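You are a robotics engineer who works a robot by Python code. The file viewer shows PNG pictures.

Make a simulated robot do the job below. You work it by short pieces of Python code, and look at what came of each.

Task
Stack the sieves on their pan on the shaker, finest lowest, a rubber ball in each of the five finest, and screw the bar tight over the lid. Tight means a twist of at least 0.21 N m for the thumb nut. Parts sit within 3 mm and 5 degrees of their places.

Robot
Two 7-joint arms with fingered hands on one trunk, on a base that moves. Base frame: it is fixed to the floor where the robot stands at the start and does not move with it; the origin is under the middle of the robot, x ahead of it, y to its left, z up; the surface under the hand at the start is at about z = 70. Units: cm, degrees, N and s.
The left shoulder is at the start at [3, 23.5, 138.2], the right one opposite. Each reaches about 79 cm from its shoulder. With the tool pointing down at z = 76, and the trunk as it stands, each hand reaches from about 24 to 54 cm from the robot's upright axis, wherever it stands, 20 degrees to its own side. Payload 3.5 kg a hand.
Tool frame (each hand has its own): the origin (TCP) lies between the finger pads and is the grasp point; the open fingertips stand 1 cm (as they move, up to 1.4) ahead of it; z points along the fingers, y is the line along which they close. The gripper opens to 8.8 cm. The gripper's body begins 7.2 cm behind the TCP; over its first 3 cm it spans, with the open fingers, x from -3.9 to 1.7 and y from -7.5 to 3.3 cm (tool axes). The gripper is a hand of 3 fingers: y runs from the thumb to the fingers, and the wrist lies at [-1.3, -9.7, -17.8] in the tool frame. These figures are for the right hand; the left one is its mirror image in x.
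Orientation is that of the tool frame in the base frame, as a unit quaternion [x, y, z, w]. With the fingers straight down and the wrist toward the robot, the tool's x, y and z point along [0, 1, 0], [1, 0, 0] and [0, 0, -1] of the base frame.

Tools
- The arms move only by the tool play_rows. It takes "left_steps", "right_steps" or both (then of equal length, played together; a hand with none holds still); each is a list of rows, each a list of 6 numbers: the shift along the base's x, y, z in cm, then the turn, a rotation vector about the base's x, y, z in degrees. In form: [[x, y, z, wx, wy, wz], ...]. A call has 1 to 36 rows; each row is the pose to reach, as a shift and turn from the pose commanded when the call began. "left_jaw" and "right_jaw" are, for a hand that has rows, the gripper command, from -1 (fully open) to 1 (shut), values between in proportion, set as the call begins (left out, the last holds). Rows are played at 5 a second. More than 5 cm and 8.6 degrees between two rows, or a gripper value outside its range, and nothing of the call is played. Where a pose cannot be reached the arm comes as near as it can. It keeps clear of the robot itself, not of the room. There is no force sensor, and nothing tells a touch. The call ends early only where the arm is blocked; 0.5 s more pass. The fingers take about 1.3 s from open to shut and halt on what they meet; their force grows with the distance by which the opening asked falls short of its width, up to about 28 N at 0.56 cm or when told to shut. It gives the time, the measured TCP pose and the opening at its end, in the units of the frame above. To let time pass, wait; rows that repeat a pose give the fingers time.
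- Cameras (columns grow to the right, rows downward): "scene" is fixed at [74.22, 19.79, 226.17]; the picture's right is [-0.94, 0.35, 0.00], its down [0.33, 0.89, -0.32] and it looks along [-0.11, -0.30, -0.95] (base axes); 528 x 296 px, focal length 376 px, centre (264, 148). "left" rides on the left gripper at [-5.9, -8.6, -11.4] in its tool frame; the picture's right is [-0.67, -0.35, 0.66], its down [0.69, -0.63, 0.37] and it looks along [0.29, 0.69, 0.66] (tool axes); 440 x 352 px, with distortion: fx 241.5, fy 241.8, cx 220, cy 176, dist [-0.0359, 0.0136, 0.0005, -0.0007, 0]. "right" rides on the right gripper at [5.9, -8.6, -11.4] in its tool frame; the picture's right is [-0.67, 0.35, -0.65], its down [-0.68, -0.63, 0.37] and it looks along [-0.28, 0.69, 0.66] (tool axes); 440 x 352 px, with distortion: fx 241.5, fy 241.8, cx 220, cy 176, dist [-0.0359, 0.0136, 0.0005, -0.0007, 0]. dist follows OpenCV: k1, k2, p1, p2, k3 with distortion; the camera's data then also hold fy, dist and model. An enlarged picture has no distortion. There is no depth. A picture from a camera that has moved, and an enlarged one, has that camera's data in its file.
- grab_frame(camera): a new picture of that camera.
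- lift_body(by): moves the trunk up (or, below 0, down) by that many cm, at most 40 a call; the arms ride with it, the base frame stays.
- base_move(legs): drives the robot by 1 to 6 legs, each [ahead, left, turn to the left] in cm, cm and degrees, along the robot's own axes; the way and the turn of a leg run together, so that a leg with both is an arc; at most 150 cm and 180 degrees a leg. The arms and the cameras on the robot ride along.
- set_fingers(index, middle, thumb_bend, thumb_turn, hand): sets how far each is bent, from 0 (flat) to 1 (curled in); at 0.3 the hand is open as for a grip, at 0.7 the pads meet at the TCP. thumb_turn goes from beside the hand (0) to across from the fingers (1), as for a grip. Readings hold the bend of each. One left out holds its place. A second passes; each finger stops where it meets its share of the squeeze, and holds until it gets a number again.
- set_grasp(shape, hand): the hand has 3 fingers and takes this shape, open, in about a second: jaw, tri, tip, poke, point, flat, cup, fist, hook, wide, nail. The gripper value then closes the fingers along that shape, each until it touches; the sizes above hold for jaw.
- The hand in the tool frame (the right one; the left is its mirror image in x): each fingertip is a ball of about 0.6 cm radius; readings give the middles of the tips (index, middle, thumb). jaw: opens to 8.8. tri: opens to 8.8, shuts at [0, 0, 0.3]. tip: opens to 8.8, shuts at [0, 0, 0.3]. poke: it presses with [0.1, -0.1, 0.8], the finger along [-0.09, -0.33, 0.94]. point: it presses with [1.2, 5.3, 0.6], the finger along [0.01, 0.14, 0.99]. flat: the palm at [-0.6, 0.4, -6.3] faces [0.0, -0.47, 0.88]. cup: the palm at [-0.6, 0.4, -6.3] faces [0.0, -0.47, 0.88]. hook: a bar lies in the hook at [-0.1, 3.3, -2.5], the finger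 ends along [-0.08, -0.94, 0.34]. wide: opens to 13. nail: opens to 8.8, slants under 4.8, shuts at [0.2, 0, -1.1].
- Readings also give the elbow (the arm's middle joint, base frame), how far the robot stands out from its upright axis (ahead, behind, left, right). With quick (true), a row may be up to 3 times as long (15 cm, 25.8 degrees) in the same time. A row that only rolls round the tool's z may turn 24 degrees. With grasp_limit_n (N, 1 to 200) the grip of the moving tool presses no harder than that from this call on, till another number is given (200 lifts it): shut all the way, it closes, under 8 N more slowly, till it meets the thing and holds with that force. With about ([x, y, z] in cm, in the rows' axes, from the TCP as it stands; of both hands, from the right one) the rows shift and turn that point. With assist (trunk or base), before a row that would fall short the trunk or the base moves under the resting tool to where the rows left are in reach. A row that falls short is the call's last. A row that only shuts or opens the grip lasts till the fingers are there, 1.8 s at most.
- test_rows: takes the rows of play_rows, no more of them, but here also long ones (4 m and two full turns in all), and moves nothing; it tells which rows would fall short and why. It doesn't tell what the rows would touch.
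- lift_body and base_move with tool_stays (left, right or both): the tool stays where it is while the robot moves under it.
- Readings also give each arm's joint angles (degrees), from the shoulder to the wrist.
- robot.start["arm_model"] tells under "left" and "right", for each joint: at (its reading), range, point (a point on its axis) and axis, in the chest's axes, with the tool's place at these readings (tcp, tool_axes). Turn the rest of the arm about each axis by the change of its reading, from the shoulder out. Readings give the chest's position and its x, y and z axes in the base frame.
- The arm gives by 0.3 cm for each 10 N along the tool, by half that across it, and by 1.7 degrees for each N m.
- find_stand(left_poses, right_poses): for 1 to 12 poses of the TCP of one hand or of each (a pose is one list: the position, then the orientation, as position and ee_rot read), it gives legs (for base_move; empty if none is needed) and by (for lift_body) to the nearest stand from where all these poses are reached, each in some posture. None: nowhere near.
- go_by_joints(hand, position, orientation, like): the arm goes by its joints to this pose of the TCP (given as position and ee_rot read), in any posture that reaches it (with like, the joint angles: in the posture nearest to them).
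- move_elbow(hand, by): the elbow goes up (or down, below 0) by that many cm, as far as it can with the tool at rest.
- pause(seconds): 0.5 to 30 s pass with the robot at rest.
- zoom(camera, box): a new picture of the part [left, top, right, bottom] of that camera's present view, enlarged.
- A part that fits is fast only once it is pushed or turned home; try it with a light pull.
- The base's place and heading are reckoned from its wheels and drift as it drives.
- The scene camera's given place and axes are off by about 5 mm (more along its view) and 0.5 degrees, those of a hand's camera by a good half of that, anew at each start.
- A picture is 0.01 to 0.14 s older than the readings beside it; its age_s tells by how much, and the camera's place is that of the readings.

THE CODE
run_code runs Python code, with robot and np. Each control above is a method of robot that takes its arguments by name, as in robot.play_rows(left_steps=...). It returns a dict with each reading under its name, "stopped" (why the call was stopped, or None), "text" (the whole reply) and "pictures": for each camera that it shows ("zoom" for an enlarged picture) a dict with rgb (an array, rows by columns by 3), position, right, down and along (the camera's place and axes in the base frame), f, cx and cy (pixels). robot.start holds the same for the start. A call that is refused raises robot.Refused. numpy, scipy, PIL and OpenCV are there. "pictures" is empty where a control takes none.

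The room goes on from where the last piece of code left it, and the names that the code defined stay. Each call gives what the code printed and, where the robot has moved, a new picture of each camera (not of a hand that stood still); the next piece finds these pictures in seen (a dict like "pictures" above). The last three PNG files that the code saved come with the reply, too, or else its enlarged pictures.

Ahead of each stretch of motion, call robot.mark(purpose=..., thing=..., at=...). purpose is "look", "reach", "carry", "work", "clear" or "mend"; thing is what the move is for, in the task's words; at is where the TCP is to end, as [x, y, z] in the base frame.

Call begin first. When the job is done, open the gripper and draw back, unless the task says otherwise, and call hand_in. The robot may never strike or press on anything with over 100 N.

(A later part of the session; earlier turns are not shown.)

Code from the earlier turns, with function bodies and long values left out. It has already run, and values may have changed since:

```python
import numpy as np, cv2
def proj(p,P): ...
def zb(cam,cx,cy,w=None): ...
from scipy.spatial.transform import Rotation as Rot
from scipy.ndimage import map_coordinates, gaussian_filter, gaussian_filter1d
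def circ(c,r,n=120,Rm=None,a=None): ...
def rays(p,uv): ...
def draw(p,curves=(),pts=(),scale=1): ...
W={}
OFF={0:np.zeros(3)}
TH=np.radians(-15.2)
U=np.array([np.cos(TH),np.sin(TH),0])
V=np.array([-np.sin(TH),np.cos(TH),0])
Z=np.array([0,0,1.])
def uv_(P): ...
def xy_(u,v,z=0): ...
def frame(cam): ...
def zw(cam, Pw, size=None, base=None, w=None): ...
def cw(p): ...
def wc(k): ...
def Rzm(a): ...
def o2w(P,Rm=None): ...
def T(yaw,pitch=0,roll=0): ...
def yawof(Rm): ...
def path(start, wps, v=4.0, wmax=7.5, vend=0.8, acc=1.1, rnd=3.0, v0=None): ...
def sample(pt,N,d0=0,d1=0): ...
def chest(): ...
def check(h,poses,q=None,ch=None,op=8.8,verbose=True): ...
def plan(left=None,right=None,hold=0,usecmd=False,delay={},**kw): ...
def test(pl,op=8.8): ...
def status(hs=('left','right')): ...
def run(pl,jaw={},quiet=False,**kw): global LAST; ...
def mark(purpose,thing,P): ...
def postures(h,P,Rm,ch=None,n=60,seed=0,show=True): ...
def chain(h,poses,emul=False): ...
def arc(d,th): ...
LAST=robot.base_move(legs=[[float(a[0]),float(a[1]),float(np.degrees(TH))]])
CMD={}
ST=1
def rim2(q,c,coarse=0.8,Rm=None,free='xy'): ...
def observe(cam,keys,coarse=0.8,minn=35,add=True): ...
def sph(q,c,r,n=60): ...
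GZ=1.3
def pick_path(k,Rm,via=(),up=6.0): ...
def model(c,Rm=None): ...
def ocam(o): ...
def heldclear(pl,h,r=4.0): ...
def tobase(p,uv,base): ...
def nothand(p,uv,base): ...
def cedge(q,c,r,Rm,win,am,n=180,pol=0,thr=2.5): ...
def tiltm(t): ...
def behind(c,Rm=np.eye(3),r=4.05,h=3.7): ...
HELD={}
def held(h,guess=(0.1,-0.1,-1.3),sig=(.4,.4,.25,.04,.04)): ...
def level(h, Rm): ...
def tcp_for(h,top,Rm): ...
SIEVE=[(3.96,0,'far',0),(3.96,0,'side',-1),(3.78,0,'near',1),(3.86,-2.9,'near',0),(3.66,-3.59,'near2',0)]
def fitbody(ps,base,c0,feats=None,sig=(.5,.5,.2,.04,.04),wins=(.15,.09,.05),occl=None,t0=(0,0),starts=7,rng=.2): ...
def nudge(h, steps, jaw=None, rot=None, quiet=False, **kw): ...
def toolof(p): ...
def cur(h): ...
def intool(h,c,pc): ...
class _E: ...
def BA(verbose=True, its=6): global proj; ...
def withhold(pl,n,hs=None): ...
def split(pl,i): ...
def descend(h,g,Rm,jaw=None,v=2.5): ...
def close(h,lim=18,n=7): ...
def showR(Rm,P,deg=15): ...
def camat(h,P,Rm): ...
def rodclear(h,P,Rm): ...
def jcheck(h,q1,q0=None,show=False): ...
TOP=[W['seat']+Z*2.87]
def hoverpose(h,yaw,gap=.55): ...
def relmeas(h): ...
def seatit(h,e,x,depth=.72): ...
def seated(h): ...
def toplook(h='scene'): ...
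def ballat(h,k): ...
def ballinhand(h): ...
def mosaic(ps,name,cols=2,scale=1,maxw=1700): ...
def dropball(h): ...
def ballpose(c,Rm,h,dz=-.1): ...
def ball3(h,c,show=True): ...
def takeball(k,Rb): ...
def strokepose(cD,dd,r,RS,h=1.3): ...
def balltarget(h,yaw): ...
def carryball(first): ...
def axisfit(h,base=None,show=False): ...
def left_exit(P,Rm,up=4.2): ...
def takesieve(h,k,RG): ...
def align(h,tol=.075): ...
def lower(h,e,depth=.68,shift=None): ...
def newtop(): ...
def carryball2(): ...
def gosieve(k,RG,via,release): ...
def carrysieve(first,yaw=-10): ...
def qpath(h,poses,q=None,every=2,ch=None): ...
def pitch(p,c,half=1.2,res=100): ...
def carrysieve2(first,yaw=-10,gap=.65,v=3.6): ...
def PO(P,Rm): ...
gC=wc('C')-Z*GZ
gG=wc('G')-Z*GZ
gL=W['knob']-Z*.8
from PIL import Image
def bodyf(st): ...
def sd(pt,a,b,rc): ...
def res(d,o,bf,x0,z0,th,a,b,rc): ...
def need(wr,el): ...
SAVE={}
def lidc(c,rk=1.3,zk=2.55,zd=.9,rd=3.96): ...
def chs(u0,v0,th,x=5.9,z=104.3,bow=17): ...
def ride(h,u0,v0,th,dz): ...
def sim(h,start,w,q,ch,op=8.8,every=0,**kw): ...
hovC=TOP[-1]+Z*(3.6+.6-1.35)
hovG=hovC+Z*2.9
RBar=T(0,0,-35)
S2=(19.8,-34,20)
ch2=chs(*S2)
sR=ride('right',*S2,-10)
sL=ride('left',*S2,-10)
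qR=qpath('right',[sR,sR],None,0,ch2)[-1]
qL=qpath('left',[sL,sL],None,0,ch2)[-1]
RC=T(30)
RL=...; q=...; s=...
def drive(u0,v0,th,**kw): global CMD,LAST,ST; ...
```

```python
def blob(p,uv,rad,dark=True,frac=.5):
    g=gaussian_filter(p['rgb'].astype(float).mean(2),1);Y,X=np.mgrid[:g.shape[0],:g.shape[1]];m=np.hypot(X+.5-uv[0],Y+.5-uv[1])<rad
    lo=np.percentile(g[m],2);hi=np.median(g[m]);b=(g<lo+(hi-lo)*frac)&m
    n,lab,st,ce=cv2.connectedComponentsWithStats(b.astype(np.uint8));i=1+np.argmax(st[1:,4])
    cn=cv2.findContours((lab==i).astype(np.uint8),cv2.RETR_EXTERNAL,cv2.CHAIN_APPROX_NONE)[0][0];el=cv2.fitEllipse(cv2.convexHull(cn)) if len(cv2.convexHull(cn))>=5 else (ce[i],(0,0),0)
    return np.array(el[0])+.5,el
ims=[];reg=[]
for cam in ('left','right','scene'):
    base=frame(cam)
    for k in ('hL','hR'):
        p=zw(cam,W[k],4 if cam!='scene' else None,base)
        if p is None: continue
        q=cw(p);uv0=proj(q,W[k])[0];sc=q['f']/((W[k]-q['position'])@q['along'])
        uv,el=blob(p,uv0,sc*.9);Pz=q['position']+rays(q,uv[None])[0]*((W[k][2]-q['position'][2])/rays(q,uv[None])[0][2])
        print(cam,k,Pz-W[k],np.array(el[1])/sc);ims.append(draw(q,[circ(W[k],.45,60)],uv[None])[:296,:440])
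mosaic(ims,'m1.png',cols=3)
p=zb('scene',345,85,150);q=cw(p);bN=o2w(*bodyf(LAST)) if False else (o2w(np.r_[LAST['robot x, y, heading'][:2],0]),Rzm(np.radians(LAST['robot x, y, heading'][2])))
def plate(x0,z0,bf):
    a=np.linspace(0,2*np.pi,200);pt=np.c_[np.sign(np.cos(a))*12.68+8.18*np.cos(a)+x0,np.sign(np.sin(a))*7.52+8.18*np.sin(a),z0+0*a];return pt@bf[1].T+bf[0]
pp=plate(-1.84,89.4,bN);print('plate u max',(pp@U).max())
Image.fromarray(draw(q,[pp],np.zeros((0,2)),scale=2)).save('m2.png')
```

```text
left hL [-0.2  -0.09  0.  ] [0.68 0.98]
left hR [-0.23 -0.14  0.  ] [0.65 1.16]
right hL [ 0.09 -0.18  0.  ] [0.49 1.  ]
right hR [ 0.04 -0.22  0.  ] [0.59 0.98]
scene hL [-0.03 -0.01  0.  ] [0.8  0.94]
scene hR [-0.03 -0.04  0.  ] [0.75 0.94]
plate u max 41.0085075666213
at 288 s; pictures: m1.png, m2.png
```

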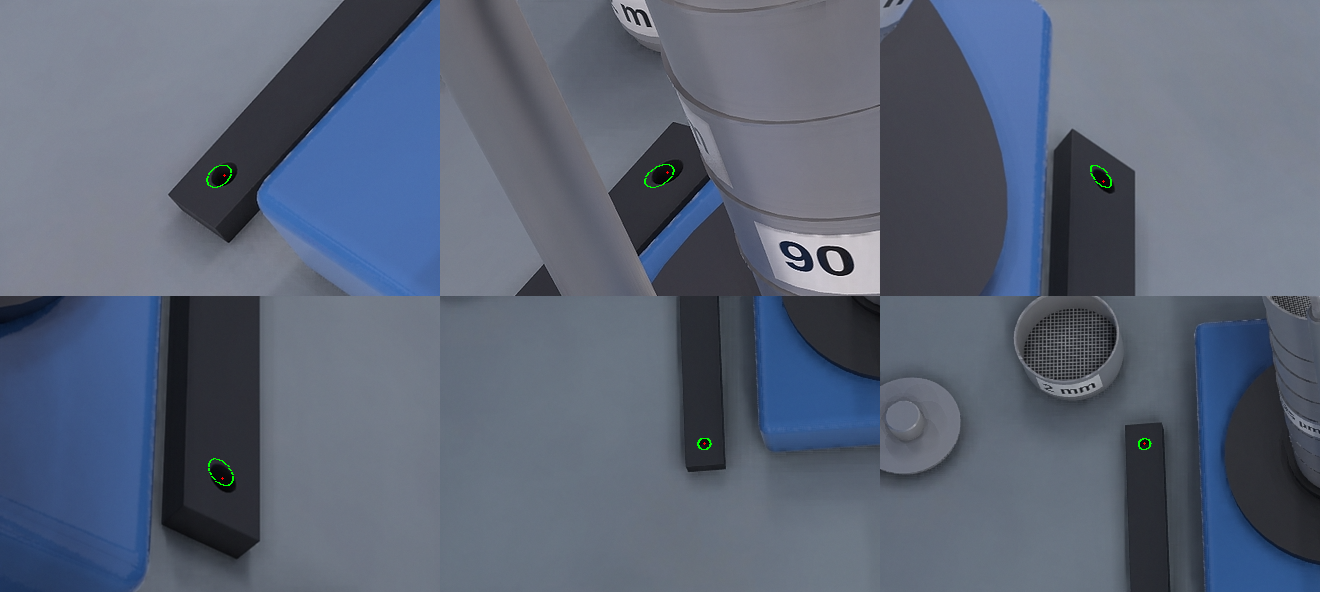

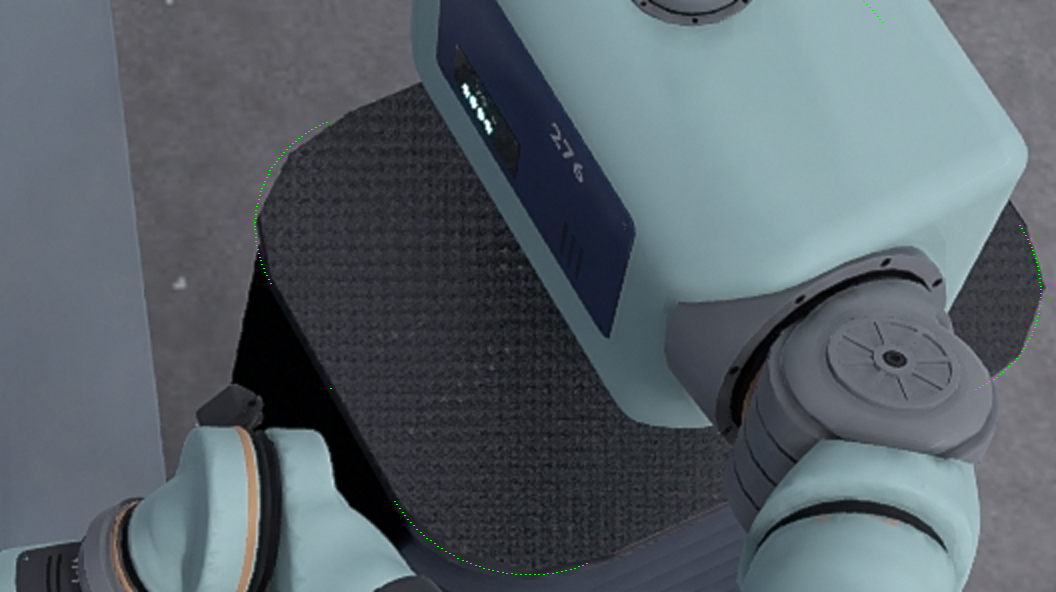

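```python
OFF[ST]=OFF[ST]+np.array([.08,.14,0])
LAST=robot.lift_body(by=-9);CMD.clear();print(LAST['text']);status()
p=zb('scene',345,85,150);q=cw(p);bN=(o2w(np.r_[LAST['robot x, y, heading'][:2],0]),Rzm(np.radians(LAST['robot x, y, heading'][2])))
cp,cR=chest();print((cp-bN[0])@bN[1],np.degrees(np.arcsin(-cR[2,0])))
Image.fromarray(draw(q,[plate(.6,80.5,bN)],np.zeros((0,2)),scale=2)).save('m2.png')
```

```text
clock: 290.2
left_position: [53.56, -23.56, 92.44]
left_ee_rot: [0.816, 0.578, 0.004, -0.004]
left_width: 8.71
left_shape: jaw
left_bend: [0.3, 0.3, 0.3, 0.97]
left_fingertips: [[-0.48, 4.98, 0.25], [0.9, 5.04, 0.44], [-0.03, -5.1, 0.1]]
left_joint angles: [105.9, 75.0, -71.4, 139.7, 94.6, -84.8, 95.9]
left_elbow: [38.54, 8.61, 112.07]
right_position: [57.02, -77.18, 79.12]
right_ee_rot: [0.385, 0.923, 0.002, -0.001]
right_width: 8.77
right_shape: jaw
right_bend: [0.31, 0.3, 0.3, 0.97]
right_fingertips: [[0.51, 4.84, 0.19], [-0.92, 4.91, 0.39], [0.04, -5.06, 0.14]]
right_joint angles: [-10.7, 81.6, 20.3, 110.2, 118.0, -62.7, -15.9]
right_elbow: [22.57, -91.43, 99.58]
trunk travel left (down, up): [-12.5, 33.0]
robot x, y, heading: [10.34, -37.97, 4.9]
stands out: [50.9, 24.0, 50.9, 60.2]
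chest position: [15.86, -37.72, 103.92]
chest axes: [[0.9557, 0.078, -0.2837], [-0.0811, 0.9967, 0.0009], [0.2828, 0.0221, 0.9589]]
left uvz [57.88 -8.68 92.47] yaw -4.2 w 8.71 err  rot err  elbow [ 35.  18. 112.] q [106.  75. -71. 140.  95. -85.  96.]
right uvz [ 75.58 -59.49  79.12] yaw 59.9 w 8.77 err  rot err  elbow [ 46. -82. 100.] q [-11.  82.  20. 110. 118. -63. -16.]
[  5.52  -0.22 103.92] 16.481156999296328
at 290 s; pictures: scene, right, left, m2.png
```

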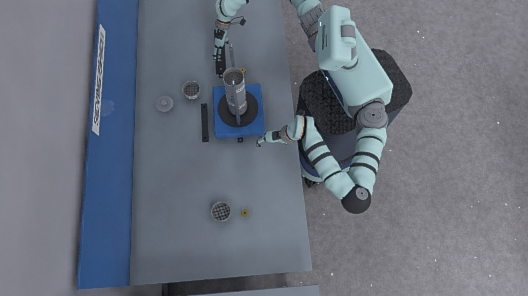

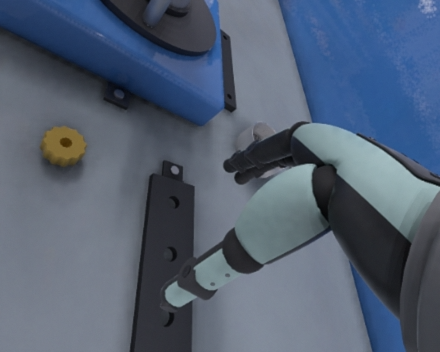

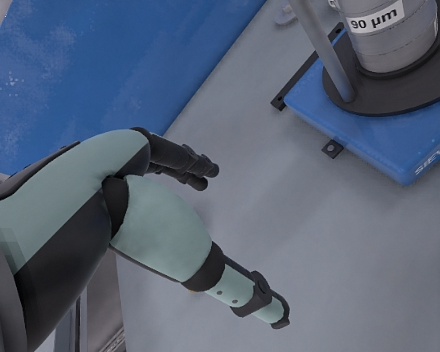

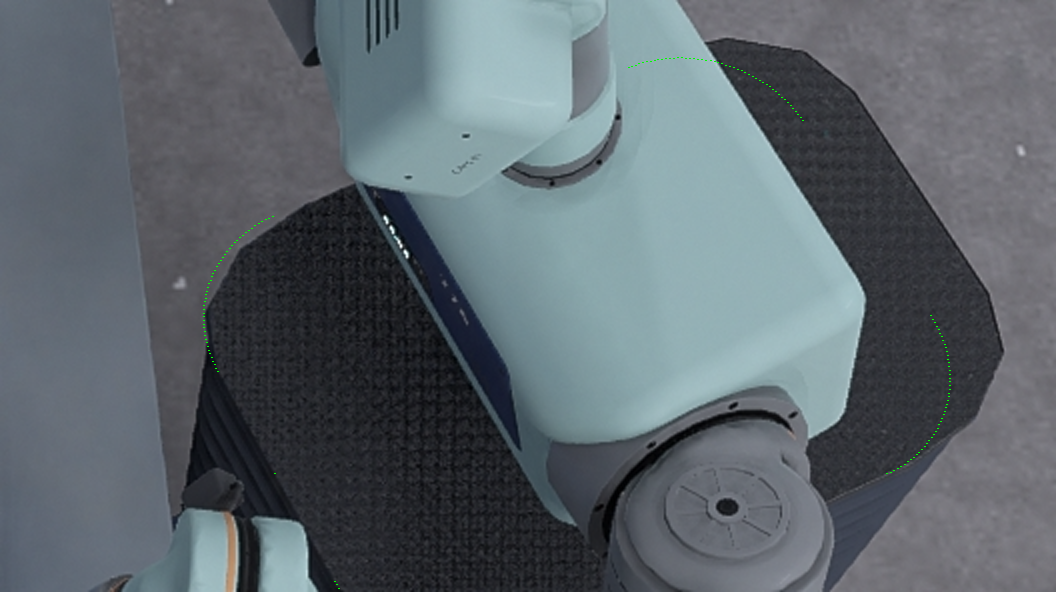

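```python
RC=T(30);pre=gC+Z*5.5
for q0 in ([55,70,-40,91,81,-61,41],[69,77,-61,91,83,-51,42]):
    qt=qpath('right',[(pre,RC)]*2,q0,0)[-1];print(np.round(qt),jcheck('right',qt,show=True))
pl=plan(right=[(pre,RC)]);Q=qpath('right',pl[0]['right'],every=0);print(Q[-1])
hovC=TOP[-1]+Z*(3.6+.6-1.35)
s,q=sim('right',(pre,RC),[(gC,RC)],Q[-1],None)
s,q=sim('right',s,[(gC+Z*8,RC),(xy_(84,-48,100),T(30)),(xy_(82,-44,110),T(20)),(xy_(79,-33,109.5),T(10)),(hovC+U*2+Z*1.5,T(5)),(hovC,T(5))],q,None,every=3)
SAVE['n1R2']=dict(p=zw('right',xy_(67.5,-53.5,71.5),5));SAVE['n1R2']['q']=cw(SAVE['n1R2']['p'])
```

```text
max step [0. 0. 0. 0. 0. 0. 0.] margin [113.  76. 107.  53.  83. 100. 131.]
[[75.0, -59.0, 79.0], [78.0, -58.0, 78.0], [80.0, -56.0, 77.0], [83.0, -53.0, 76.0], [85.0, -50.0, 76.0], [88.0, -47.0, 77.0], [91.0, -45.0, 78.0]]
[ 57.  71. -40.  91.  81. -64.  41.] ((np.float64(7.0), 'cam'), np.float64(74.9))
max step [0. 0. 0. 0. 0. 0. 0.] margin [100.  70.  86.  52.  80. 112. 129.]
[[75.0, -59.0, 79.0], [77.0, -57.0, 78.0], [80.0, -54.0, 76.0], [82.0, -51.0, 76.0], [85.0, -48.0, 76.0], [88.0, -46.0, 76.0], [91.0, -45.0, 78.0]]
[ 70.  77. -61.  92.  84. -52.  43.] ((np.float64(6.6), 'cam'), np.float64(74.3))
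max step [15.  5. 15.  4.  8.  5. 13.] margin [ 61.  60. 116.  35.  49.  94. 132.]
[ 52.57  66.77 -31.25  90.83  80.08 -69.62  39.74]
max step [1. 1. 0. 1. 2. 2. 1.] margin [115.  81. 114.  54.  85.  96. 133.]
right ik err 0.03 {'rod': (7.1, 'cam', 'R'), 'low': (4.4, 'palm'), 'stack': (8.5, 'cam')} q [ 49.  62. -33.  87.  74. -63.  36.] elbow [ 61. -69.  92.]
0 [ 91. -45.  74.] 30 [ 50.  64. -32.  88.  76. -65.  37.] 0.0
3 [ 90. -45.  84.] 30 [ 55.  73. -29.  97.  88. -76.  44.] 0.0
6 [ 86. -47.  95.] 30 [ 61.  86. -24. 105. 105. -87.  51.] 0.0
9 [ 83. -45. 106.] 24 [  84.   86.  -30.  104.  119. -109.   70.] 0.0
12 [ 80. -36. 110.] 13 [ 106.   73.  -47.  104.  122. -126.  103.] 0.0
15 [ 73. -32. 107.] 6 [ 117.   70.  -60.  116.  130. -130.  130.] 0.0
max step [11.  5.  6.  6.  6. 10. 11.] margin [51. 58. 85. 22. 32. 34. 35.]
right ik err 0.03 {'rod': (3.1, 'palm', 'R'), 'low': (6.0, 'palm'), 'stack': (8.2, 'cam')} q [ 119.   71.  -62.  122.  132. -130.  137.] elbow [ 65. -62. 117.]
at 290 s; pictures: 1672_zoom.png
```

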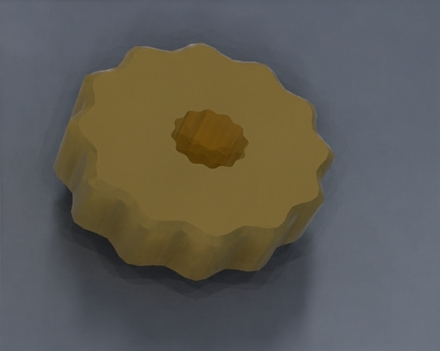

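```python
RC=T(30);RG=T(5)
wR=[(gC+Z*7,RC),(gC,RC),(gC+Z*8,RC),(xy_(84,-48,100),T(30)),(xy_(82,-44,110),T(20)),(xy_(79,-33,109.5),T(10)),(hovC+U*2+Z*1.5,T(5)),(hovC,T(5)),(hovC-Z*1.3,T(5))]
print(chain('right',wR))
wL=[(gG+Z*7,RG),(gG,RG),(gG+Z*7,RG),(xy_(68,-8,100),T(-5)),(xy_(61,-20,hovG[2]),T(-12)),(xy_(60,-30,hovG[2]+1),T(-10)),(hovG-U*3+Z,T(-8)),(hovG,T(-8))]
print(chain('left',wL))
pl=plan(right=[(gC+Z*7.5-U*3-V*3,T(35)),(gC+Z*4.5,RC)],left=[(gG+Z*8,RG),(gG+Z*4.5,RG)],rnd=2.5);test(pl);qpath('left',pl[0]['left'],every=0);qpath('right',pl[0]['right'],every=0);
```

```text
['every row is in reach']
['every row is in reach']
left ik err 0.01 {'rod': (15.4, 'fing', 'L'), 'low': (8.9, 'palm'), 'stack': (20.6, 'palm')} q [ 86.  53. -72.  66.  87. -52.  36.] elbow [ 42.  15. 100.]
right ik err 0.02 {'rod': (6.8, 'cam', 'R'), 'low': (8.9, 'palm'), 'stack': (8.5, 'cam')} q [ 51.  66. -31.  90.  79. -69.  39.] elbow [ 62. -70.  94.]
rows 12 arms apart 45.3 ('cam', 'cam')
['every row is in reach']
max step [ 3.  4.  0. 10.  3.  4.  7.] margin [66. 72. 75.  7. 71. 81. 79.]
max step [11.  4. 10.  3.  6.  4.  9.] margin [ 59.  60. 116.  35.  48.  95. 133.]
at 290 s; pictures: scene
```

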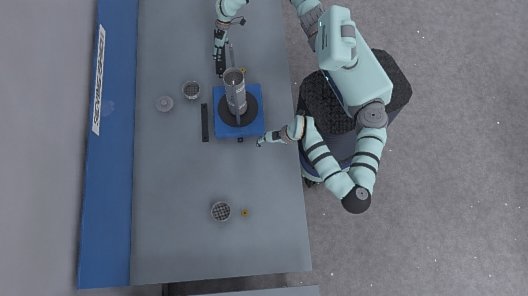

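```python
mark('reach','2 mm and 4 mm sieves',gC);run(pl,jaw={'left':-1,'right':-1})
ims=[]
for h,k in (('right','C'),('left','G')):
    base=frame(h);p=zw(h,wc(k)-Z,10,base)
    y,inf=fitbody([p],base,wc(k),SIEVE[:3],sig=(.4,.4,.06,.002,.002),starts=5);print(k,y[:3]-wc(k),inf['n'],inf['of']);ims+=inf['ims']
mosaic(ims,'m1.png')
```

```text
left uvz [80.39 12.22 76.99] yaw 4.8 w 8.71 err [ 0.21  0.09 -0.28] rot err [-0.17  0.15 -0.18] elbow [ 42.  15. 100.] q [ 86.  54. -72.  66.  88. -52.  36.]
right uvz [ 91.05 -44.47  77.23] yaw 30.4 w 8.77 err [ 0.13  0.05 -0.04] rot err [-0.05  0.03  0.41] elbow [ 62. -70.  94.] q [ 51.  66. -30.  92.  79. -70.  40.]
C [ 0.21  0.09 -0.24] 124 137
G [ 0.1  -0.03 -0.09] 137 145
at 293 s; pictures: scene, right, left, m1.png
```

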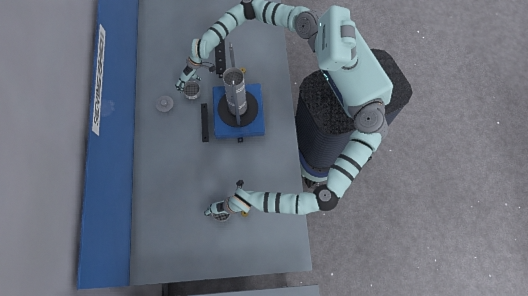

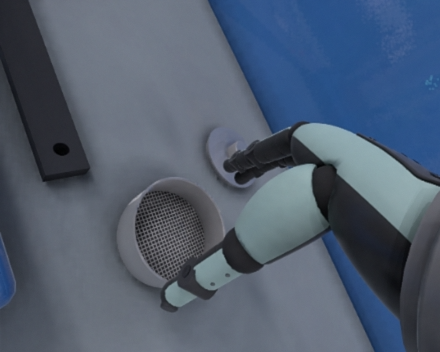

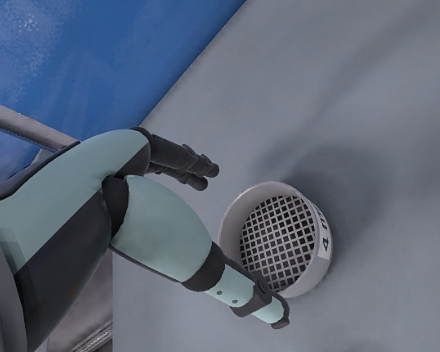

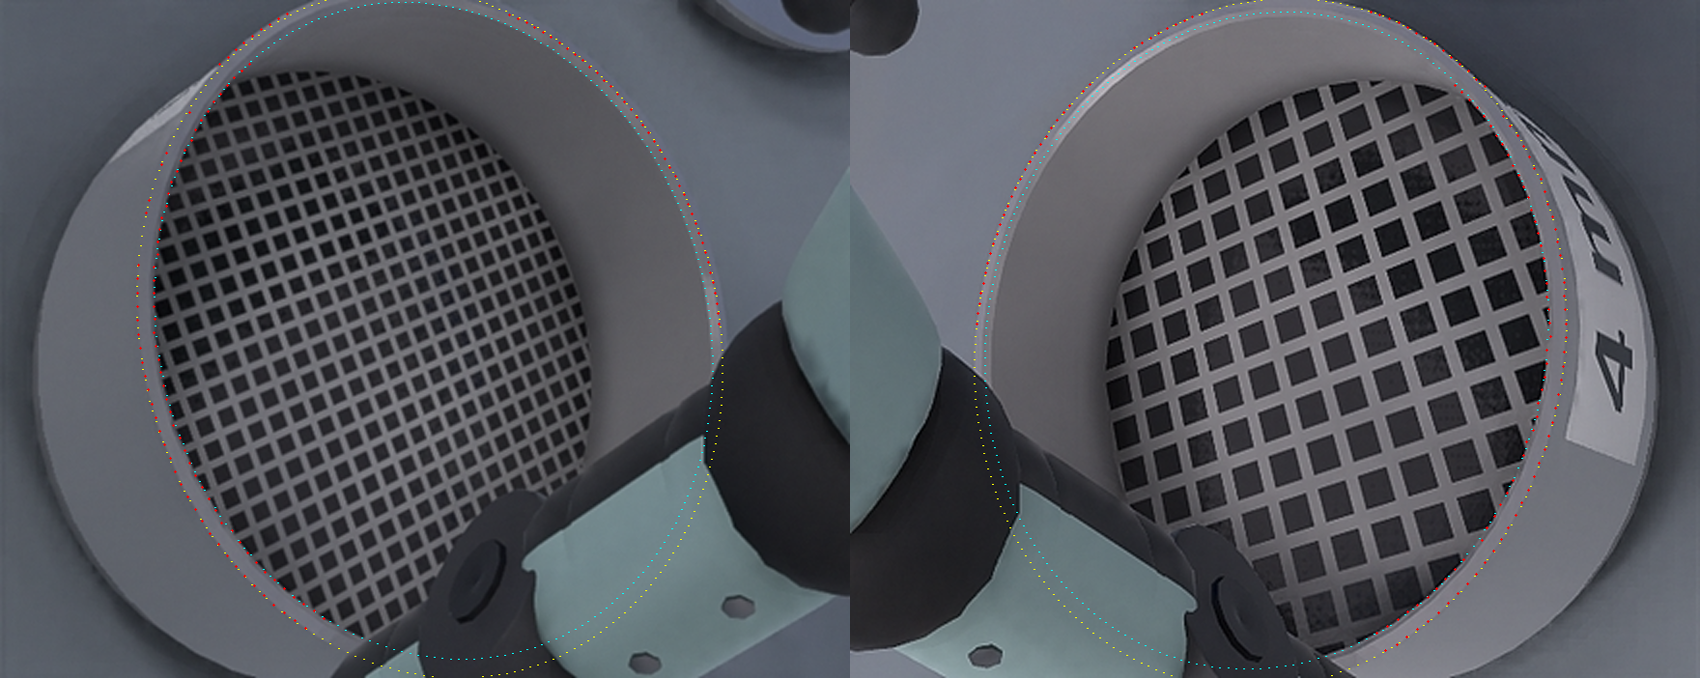

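```python
ims=[]
for i in range(2):
    base=frame('right');p=zw('right',wc('C')-Z*1.5,12,base)
    for sz in (.01,.4):
        y,inf=fitbody([p],base,wc('C'),SIEVE,sig=(.4,.4,sz,.002,.002),starts=5);print(sz,y[:3]-wc('C'),inf['n'],inf['of']);ims+=inf['ims']
mosaic(ims[:2],'m1.png')
P,Rm=cur('right');print(P-o2w(np.array(LAST['right_position'])))
```

```text
0.01 [ 0.11  0.11 -0.01] 260 267
0.4 [ 0.2   0.1  -0.23] 246 264
0.01 [ 0.11  0.11 -0.  ] 257 266
0.4 [ 0.2   0.1  -0.23] 247 267
[ 0.2  -0.07  0.03]
at 293 s; pictures: m1.png
```

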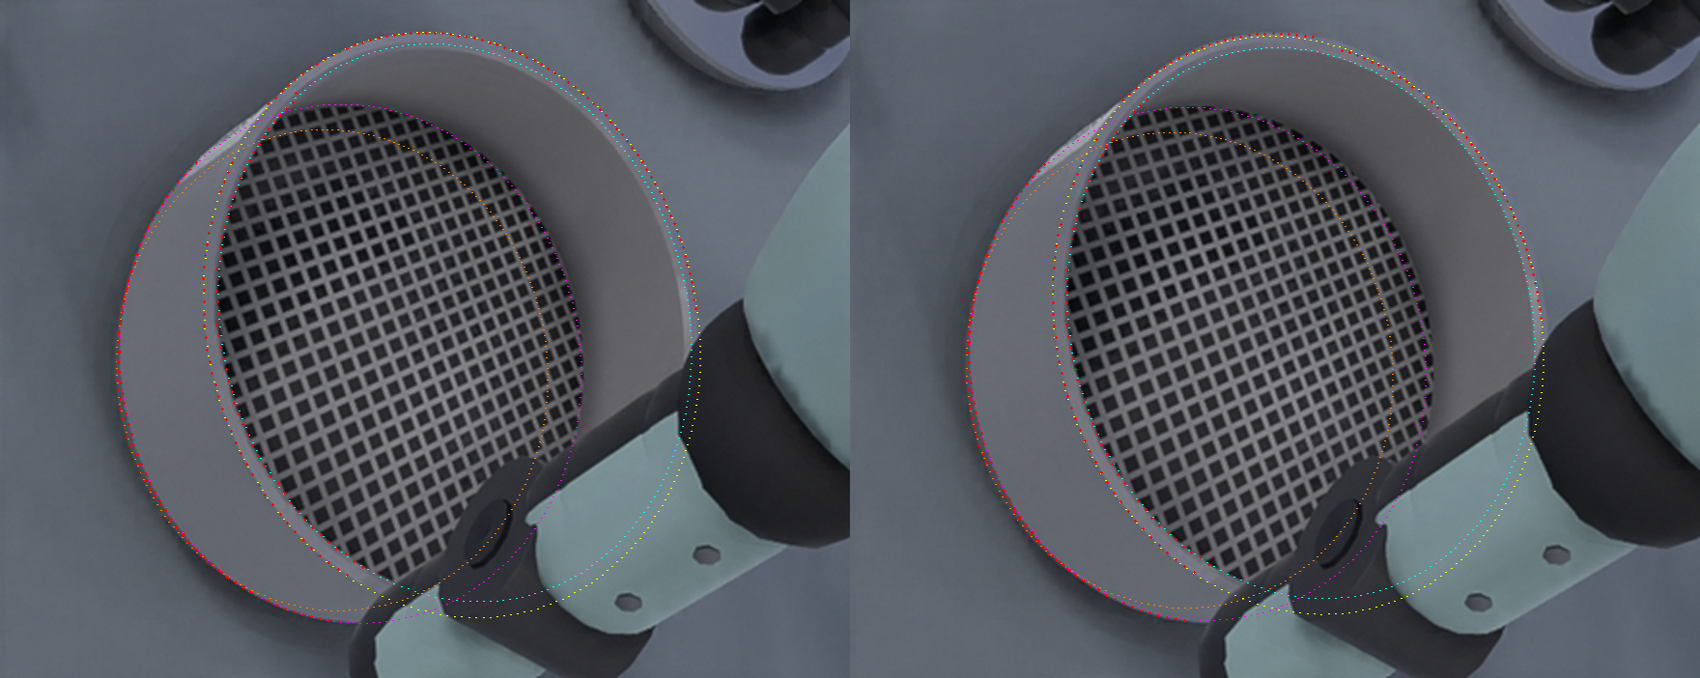

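```python
cC=wc('C')+[.11,.11,0];cG=wc('G')+[.06,-.01,0]
tR=cC-Z*(GZ+.1)+RC[:,1]*.08+RC[:,0]*.06;tL=cG-Z*(GZ+.1)+RG[:,1]*.08-RG[:,0]*.06
mark('reach','2 mm and 4 mm sieves',tR)
run(plan(right=[(tR,RC)],left=[(tL,RG)],v=2.5,vend=.7))
LAST=robot.play_rows(left_steps=[[0]*6]*7,right_steps=[[0]*6]*7,left_jaw=1,right_jaw=1,grasp_limit_n=14)
print(LAST['left_width'],LAST['right_width'],LAST['left_fingertips'],LAST['right_fingertips'],LAST['stopped'])
ims=[]
for h,c in (('right',cC),('left',cG)):
    P,Rm=cur(h);x,inf,base=held(h,(c-P)@Rm,sig=(.3,.3,.12,.03,.03));ims+=inf['ims']
mosaic(ims,'m1.png')
```

```text
left uvz [80.41 12.04 72.75] yaw 5.0 w 8.79 err [ 0.06 -0.01  0.08] rot err [-0.3   0.18  0.02] elbow [42. 14. 98.] q [ 82.  50. -72.  63.  84. -48.  35.]
right uvz [ 90.98 -44.46  72.75] yaw 29.9 w 8.81 err [-0.1  -0.11  0.08] rot err [-0.05  0.09 -0.11] elbow [ 61. -69.  92.] q [ 48.  62. -31.  88.  73. -65.  38.]
7.52 7.8 [[-0.54, 4.35, 0.25], [1.05, 4.36, 0.26], [0.11, -4.43, 0.3]] [[0.47, 4.65, 0.42], [-0.87, 4.36, 0.4], [0.05, -4.58, 0.17]] None
held [-0.07 -0.18 -1.17] tilt [1.69 0.06] n 94 135 sd [0.02 0.01 0.03] [0.25 0.12] bottom [ 0.03 -0.17  2.43]
held [ 0.13 -0.15 -1.35] tilt [-0.41 -0.15] n 149 154 sd [0.02 0.01 0.03] [0.16 0.16] bottom [ 0.12 -0.13  2.25]
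at 296 s; pictures: scene, right, left, m1.png
```

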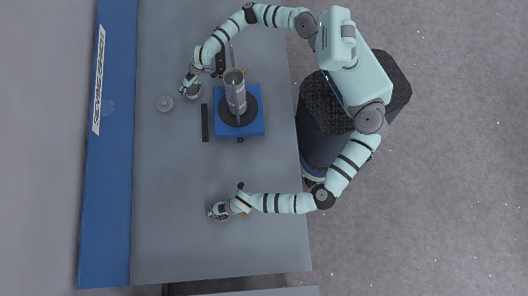

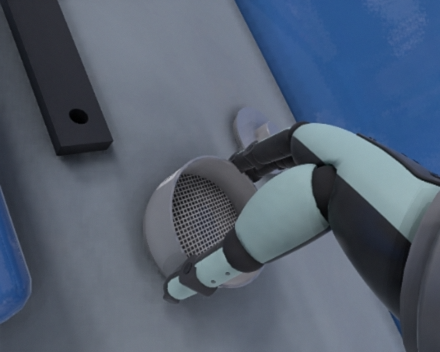

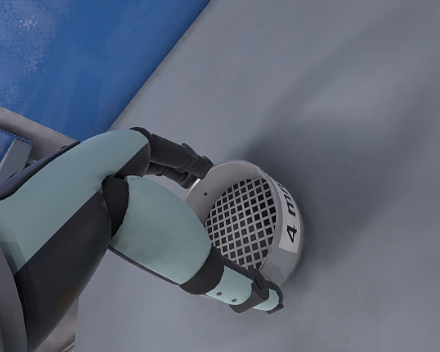

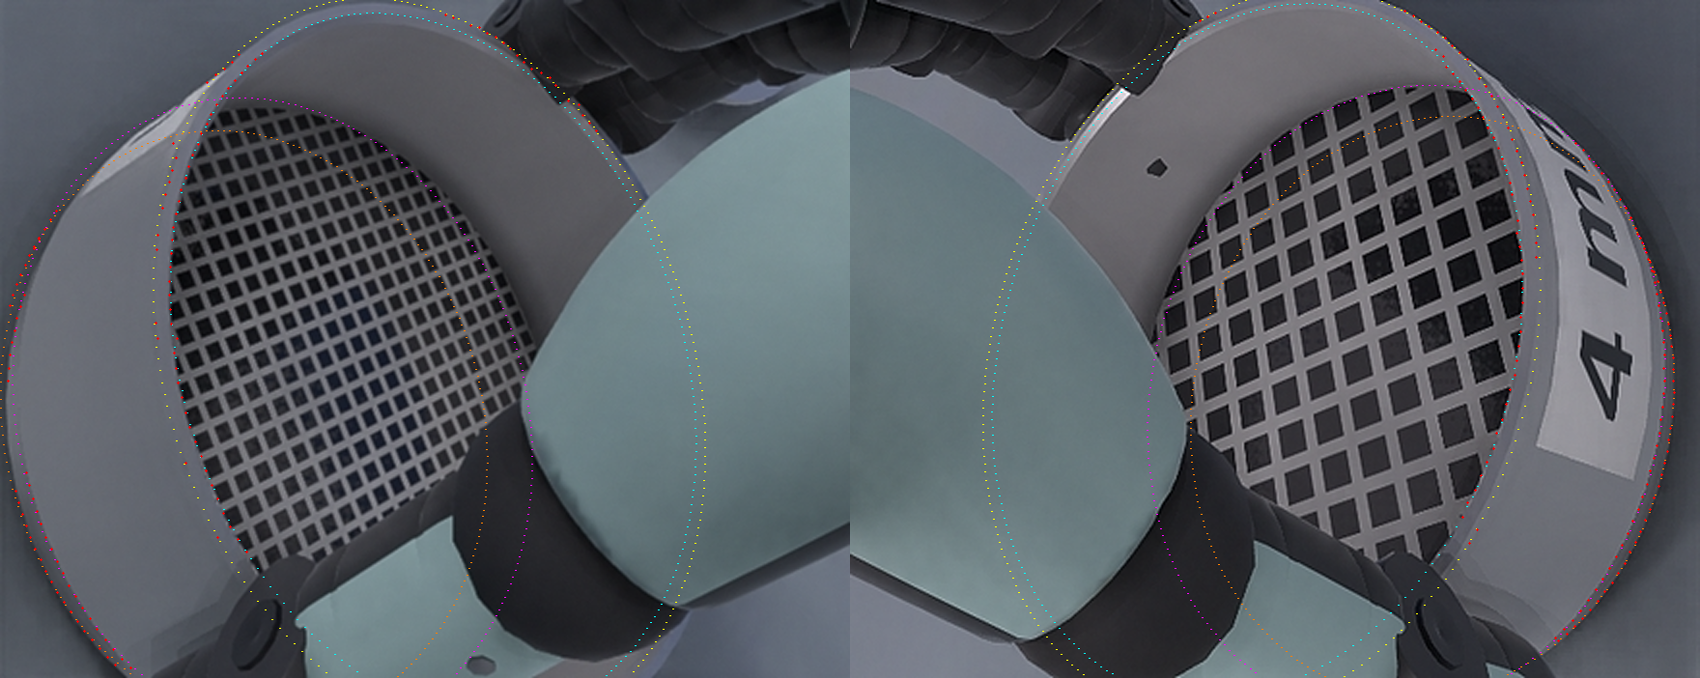

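```python
r_=robot.grab_frame(camera='right');print([k for k in r_ if k!='pictures']);print(r_['text'][:600])
def held(h,guess=(0.1,-0.1,-1.3),sig=(.4,.4,.25,.04,.04),size=11.5):
    P,Rm=cur(h);base=frame(h);c=P+Rm@guess;p=zw(h,c-Z*1.4,size,base)
    x,inf=fitbody([p],base,c,sig=sig)
    Rs=tiltm(x[3:]);HELD[h]=((x[:3]-P)@Rm,Rm.T@Rs)
    print('held',HELD[h][0],'tilt',np.degrees(x[3:]),'n',inf['n'],inf['of'],'sd',inf['sd'][:3],np.degrees(inf['sd'][3:]),'bottom',(x[:3]-Rs[:,2]*3.6-P)@Rm)
    return x,inf,base
P,Rm=cur('right');x,inf,base=held('right',(cC-P)@Rm,sig=(.3,.3,.05,.004,.004));ims=inf['ims']
x,inf,base=held('right',HELD['right'][0]);ims+=inf['ims']
ims.append(zw('right',P+Rm@[0,4.4,0],4)['rgb']);mosaic(ims,'m1.png',cols=2)
```

```text
['stopped', 'text', 'taken']
taken
held [-0.09 -0.27 -1.32] tilt [-0.08 -0.18] n 172 183 sd [0.01 0.01 0.02] [0.15 0.11] bottom [-0.1  -0.27  2.28]
held [-0.1  -0.27 -1.31] tilt [-0.03 -0.3 ] n 175 188 sd [0.01 0.01 0.02] [0.2  0.13] bottom [-0.11 -0.27  2.29]
at 296 s; pictures: m1.png
```

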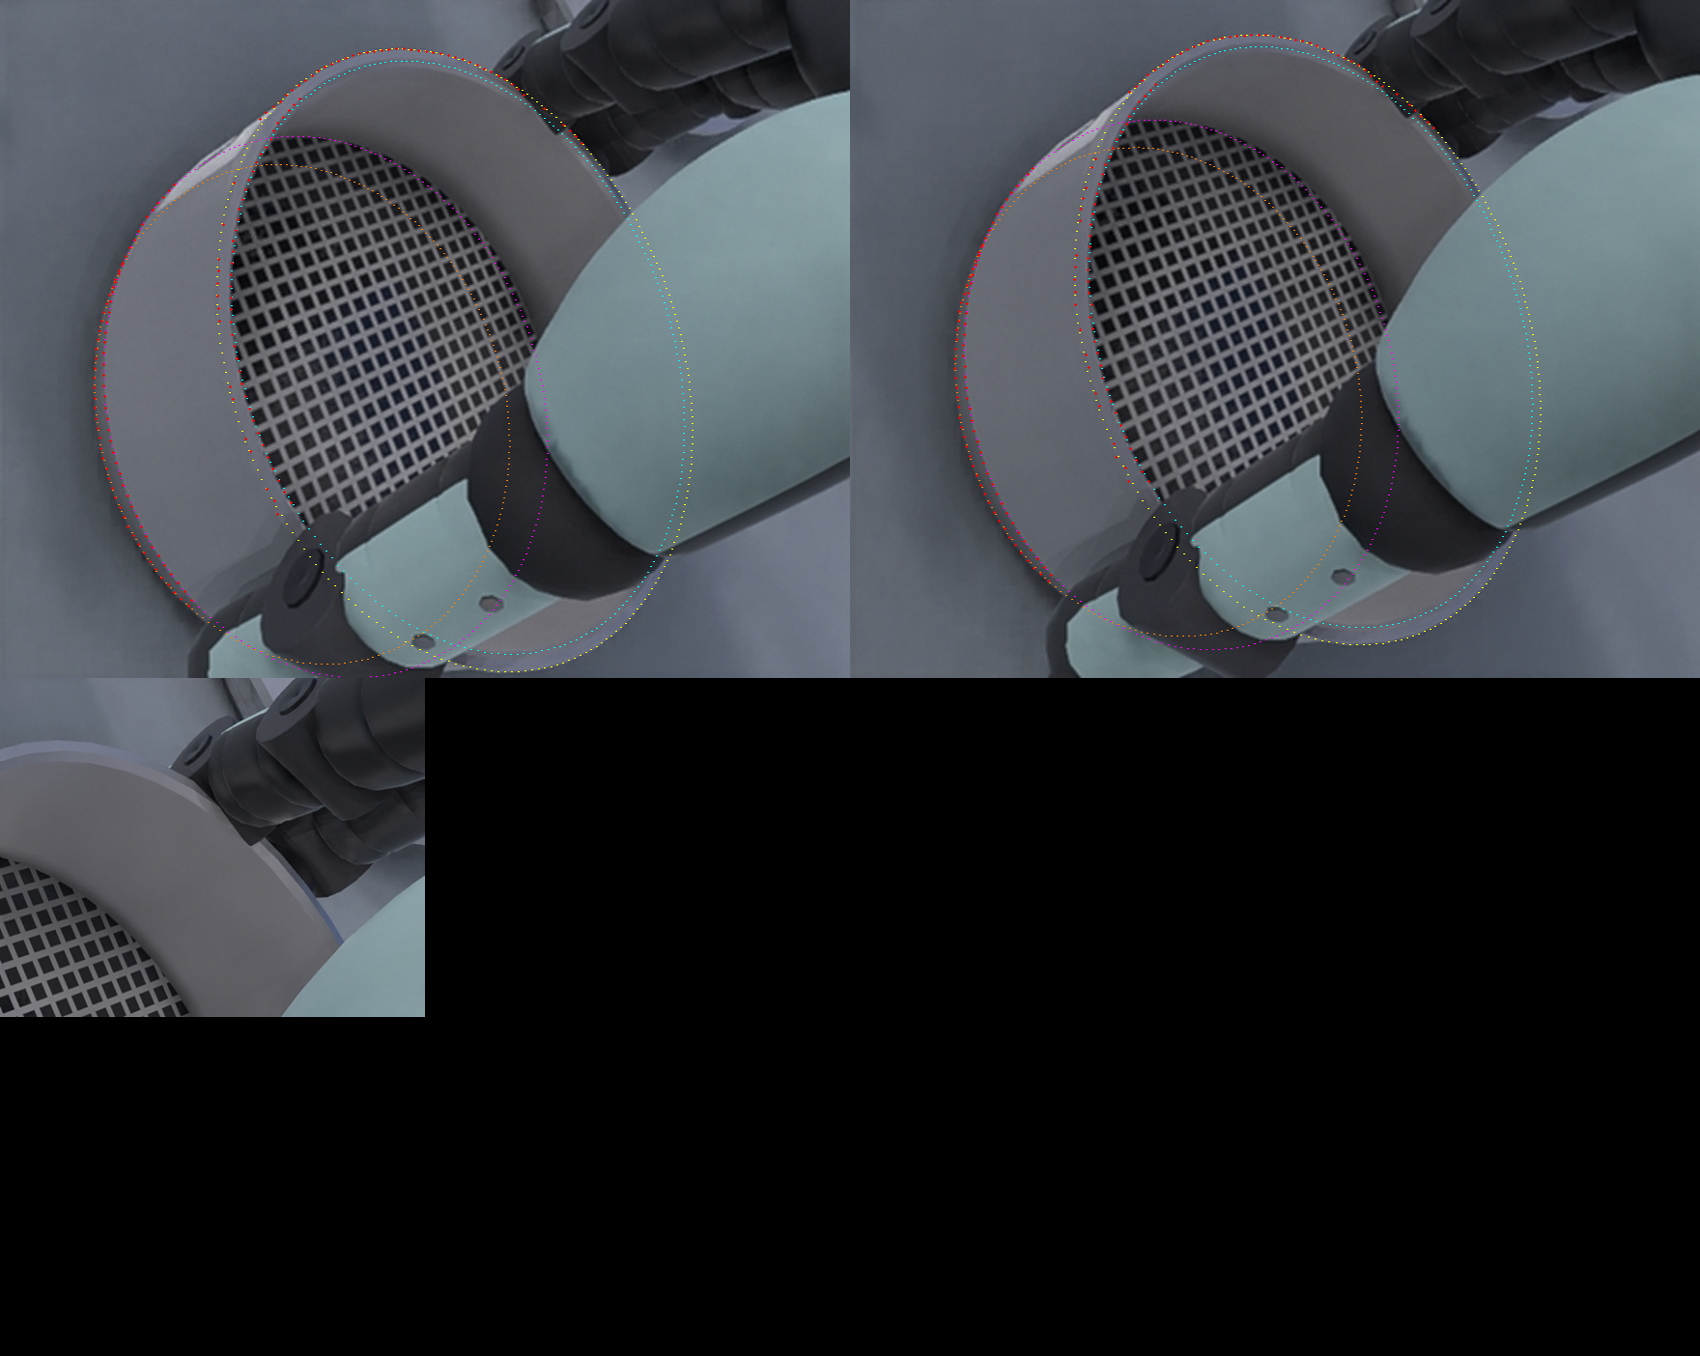

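```python
hov,Rh=hoverpose('right',5,.85);P,Rm=cur('right');PL,RmL=cur('left')
wR=[(P+Z*8,Rm),(xy_(84,-48,100),T(30)),(xy_(82,-44,110),T(20)),(xy_(79,-33,109.5),T(10)),(hov+U*2+Z*1.2,Rh),(hov,Rh)]
wL=[(PL+Z*7,RmL),(xy_(67,-5,100),T(-5))]
pl=plan(right=wR,left=wL,vend=.5,v=3.4,rnd=2.5);ok=test(pl);heldclear(pl,'right');heldclear(pl,'left');qpath('right',pl[0]['right'],every=0);assert ok
mark('carry','2 mm sieve',hov-Z*1.5);run(pl);print(LAST['right_fingertips'],LAST['left_fingertips'])
e,x,y,im=relmeas('right');ax,okk=axisfit('right');print(e,np.degrees(x[3:]),ax-y[:2],okk);mosaic(im,'m1.png')
```

```text
left ik err 0.02 {'rod': (16.4, 'cam', 'L'), 'low': (5.2, 'palm'), 'stack': (20.8, 'cam')} q [112.  70. -69. 114. 107. -84.  73.] elbow [ 37.  17. 114.]
right ik err 0.02 {'rod': (3.0, 'cam', 'R'), 'low': (5.9, 'palm'), 'stack': (8.1, 'cam')} q [ 119.   71.  -62.  121.  132. -130.  137.] elbow [ 65. -62. 117.]
rows 21 arms apart 13.1 ('cam', 'cam')
['every row is in reach']
held to rods 2.6
held to rods 15.3
max step [9. 4. 5. 6. 5. 8. 9.] margin [51. 58. 85. 23. 32. 33. 35.]
left uvz [66.88 -4.96 99.94] yaw -4.7 w 7.51 err [-0.11  0.07 -0.06] rot err [ 0.16 -0.01  0.3 ] elbow [ 37.  17. 114.] q [111.  71. -69. 115. 107. -84.  74.]
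right uvz [ 70.55 -32.07 106.13] yaw 5.0 w 7.85 err [-0.05  0.08 -0.07] rot err [0.11 0.2  0.04] elbow [ 65. -62. 117.] q [ 120.   70.  -62.  122.  132. -129.  137.]
[[0.49, 4.47, 0.38], [-0.87, 4.36, 0.4], [0.05, -4.58, 0.17]] [[-0.52, 4.26, 0.37], [1.01, 4.36, 0.25], [0.11, -4.43, 0.3]]
held [-0.11 -0.24 -1.24] tilt [0.02 0.02] n 154 161 sd [0.02 0.01 0.03] [0.17 0.19] bottom [-0.13 -0.22  2.36]
below [0.26 0.04 0.01] n 123 129 sd [0.02 0.02 0.06] | foot - rim [-0.28  0.01  0.7 ]
axis [0.21 0.05] r 0.768 res [-0.03  0.03  0.03 -0.03] [(np.int64(120), 128), (np.int64(95), 128), (np.int64(25), 48), (np.int64(15), 48)]
[-0.28  0.01  0.7 ] [0.02 0.02] [-0.05  0.01] True
at 300 s; pictures: scene, right, left, m1.png
```

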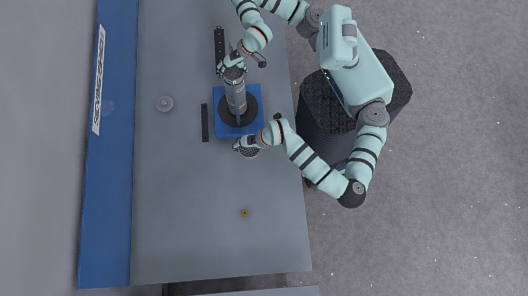

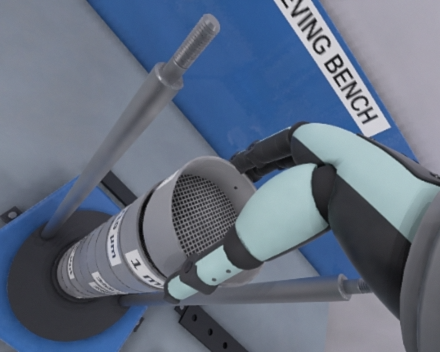

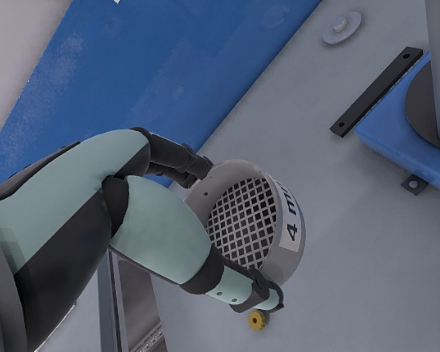

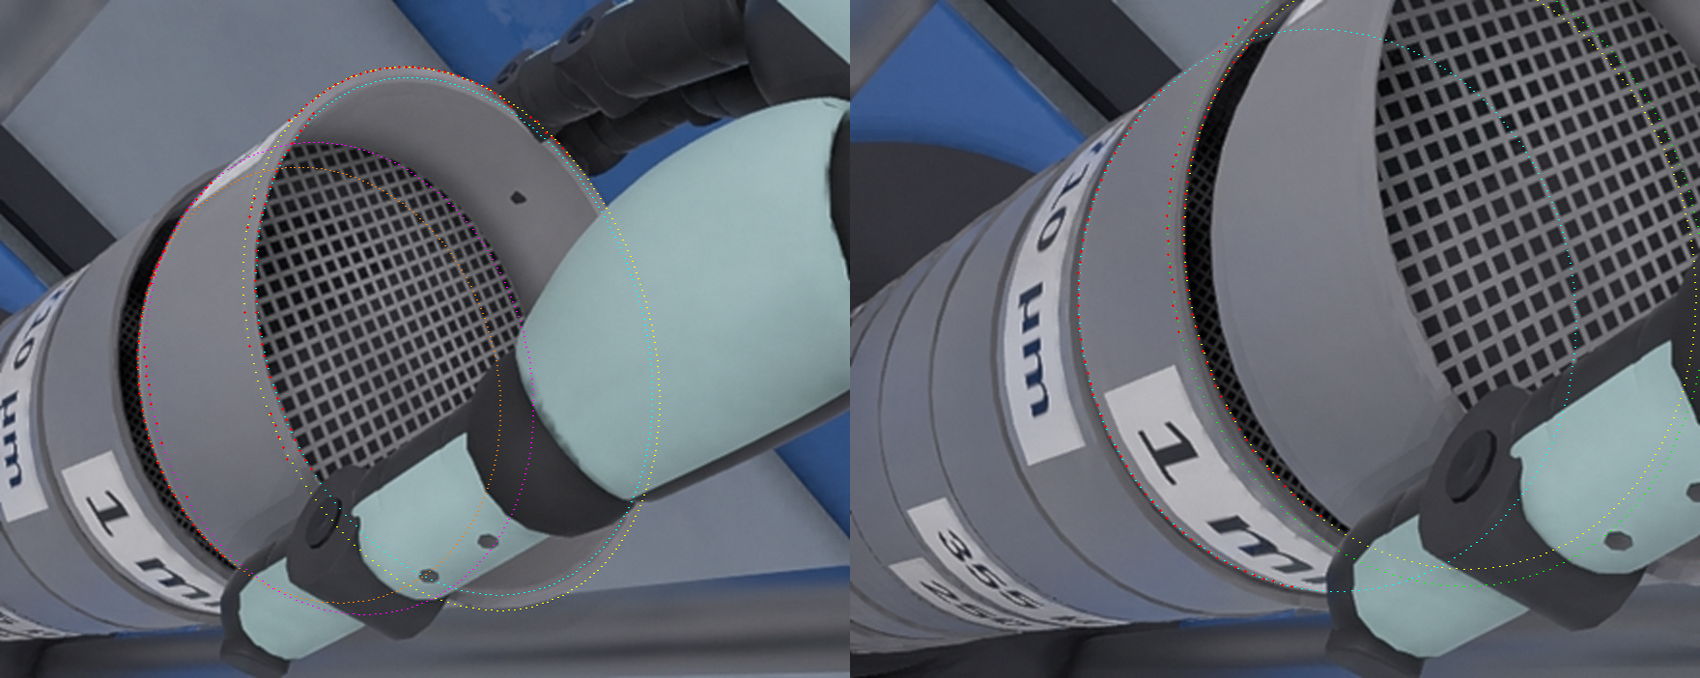

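```python
def reoff(d):
    d=np.r_[d[:2],0];OFF[ST]=OFF[ST]-d
    for h in CMD: CMD[h]=(CMD[h][0]-d,CMD[h][1])
reoff([.19,.05])
l=np.r_[.28,-.01,-.35];nudge('right',[l*.7,l],quiet=True)
e,x,y,im=align('right');ax,okk=axisfit('right');print(e,np.degrees(x[3:]),ax-y[:2],okk);mosaic(im,'m1.png')
if np.linalg.norm(e[:2])<.09 and np.linalg.norm(x[3:])<np.radians(1.6):
    good,x2,y,im=lower('right',e,shift=(ax-y[:2]));print(good,x2,y);mosaic(im,'m2.png')
```

```text
held [-0.11 -0.21 -1.22] tilt [-0.03  0.16] n 165 171 sd [0.02 0.01 0.03] [0.18 0.19] bottom [-0.13 -0.21  2.38]
below [-0.04  0.16  0.02] n 137 152 sd [0.02 0.01 0.05] | foot - rim [ 0.13 -0.05  0.3 ]
held [-0.11 -0.22 -1.23] tilt [-0.06  0.09] n 162 170 sd [0.02 0.01 0.03] [0.18 0.19] bottom [-0.14 -0.21  2.37]
below [0.06 0.05 0.01] n 123 137 sd [0.02 0.02 0.05] | foot - rim [-0.08  0.01  0.35]
held [-0.13 -0.24 -1.22] tilt [-0.27  0.11] n 164 174 sd [0.02 0.01 0.03] [0.18 0.19] bottom [-0.17 -0.23  2.38]
below [0.05 0.04 0.01] n 125 142 sd [0.02 0.02 0.05] | foot - rim [-0.06  0.01  0.35]
axis [-0.08  0.04] r 0.734 res [-0.  0.  0. -0.] [(np.int64(121), 128), (np.int64(116), 128), (np.int64(30), 49), (np.int64(22), 49)]
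[-0.06  0.01  0.35] [-0.27  0.11] [-0.13 -0.  ] True
right uvz [ 70.44 -32.19 104.7 ] yaw 5.1 w 7.84 err [-0.14  0.02 -0.12] rot err [0.16 0.15 0.12] elbow [ 65. -62. 117.] q [ 118.   70.  -62.  123.  129. -128.  138.]
held [-0.11 -0.17 -1.19] tilt [-0.38  0.25] n 160 176 sd [0.02 0.01 0.03] [0.19 0.2 ] bottom [-0.16 -0.17  2.41]
top - below [ 0.04 -0.    2.82] foot [ 0.02 -0.02 -0.78] 89 98 abs [-0.09 -0.04  2.83]
SEATED
axis [-0.19 -0.05] r 0.738 res [-0.    0.    0.   -0.01] [(np.int64(116), 127), (np.int64(116), 127), (np.int64(21), 45), (np.int64(23), 45)]
off axis: this [0.1  0.03] below [0.06 0.02]
True [ 59.35 -49.62 105.89  -0.01   0.  ] [ 59.31 -49.62 103.07   0.     0.  ]
at 304 s; pictures: scene, right, m1.png, m2.png
```

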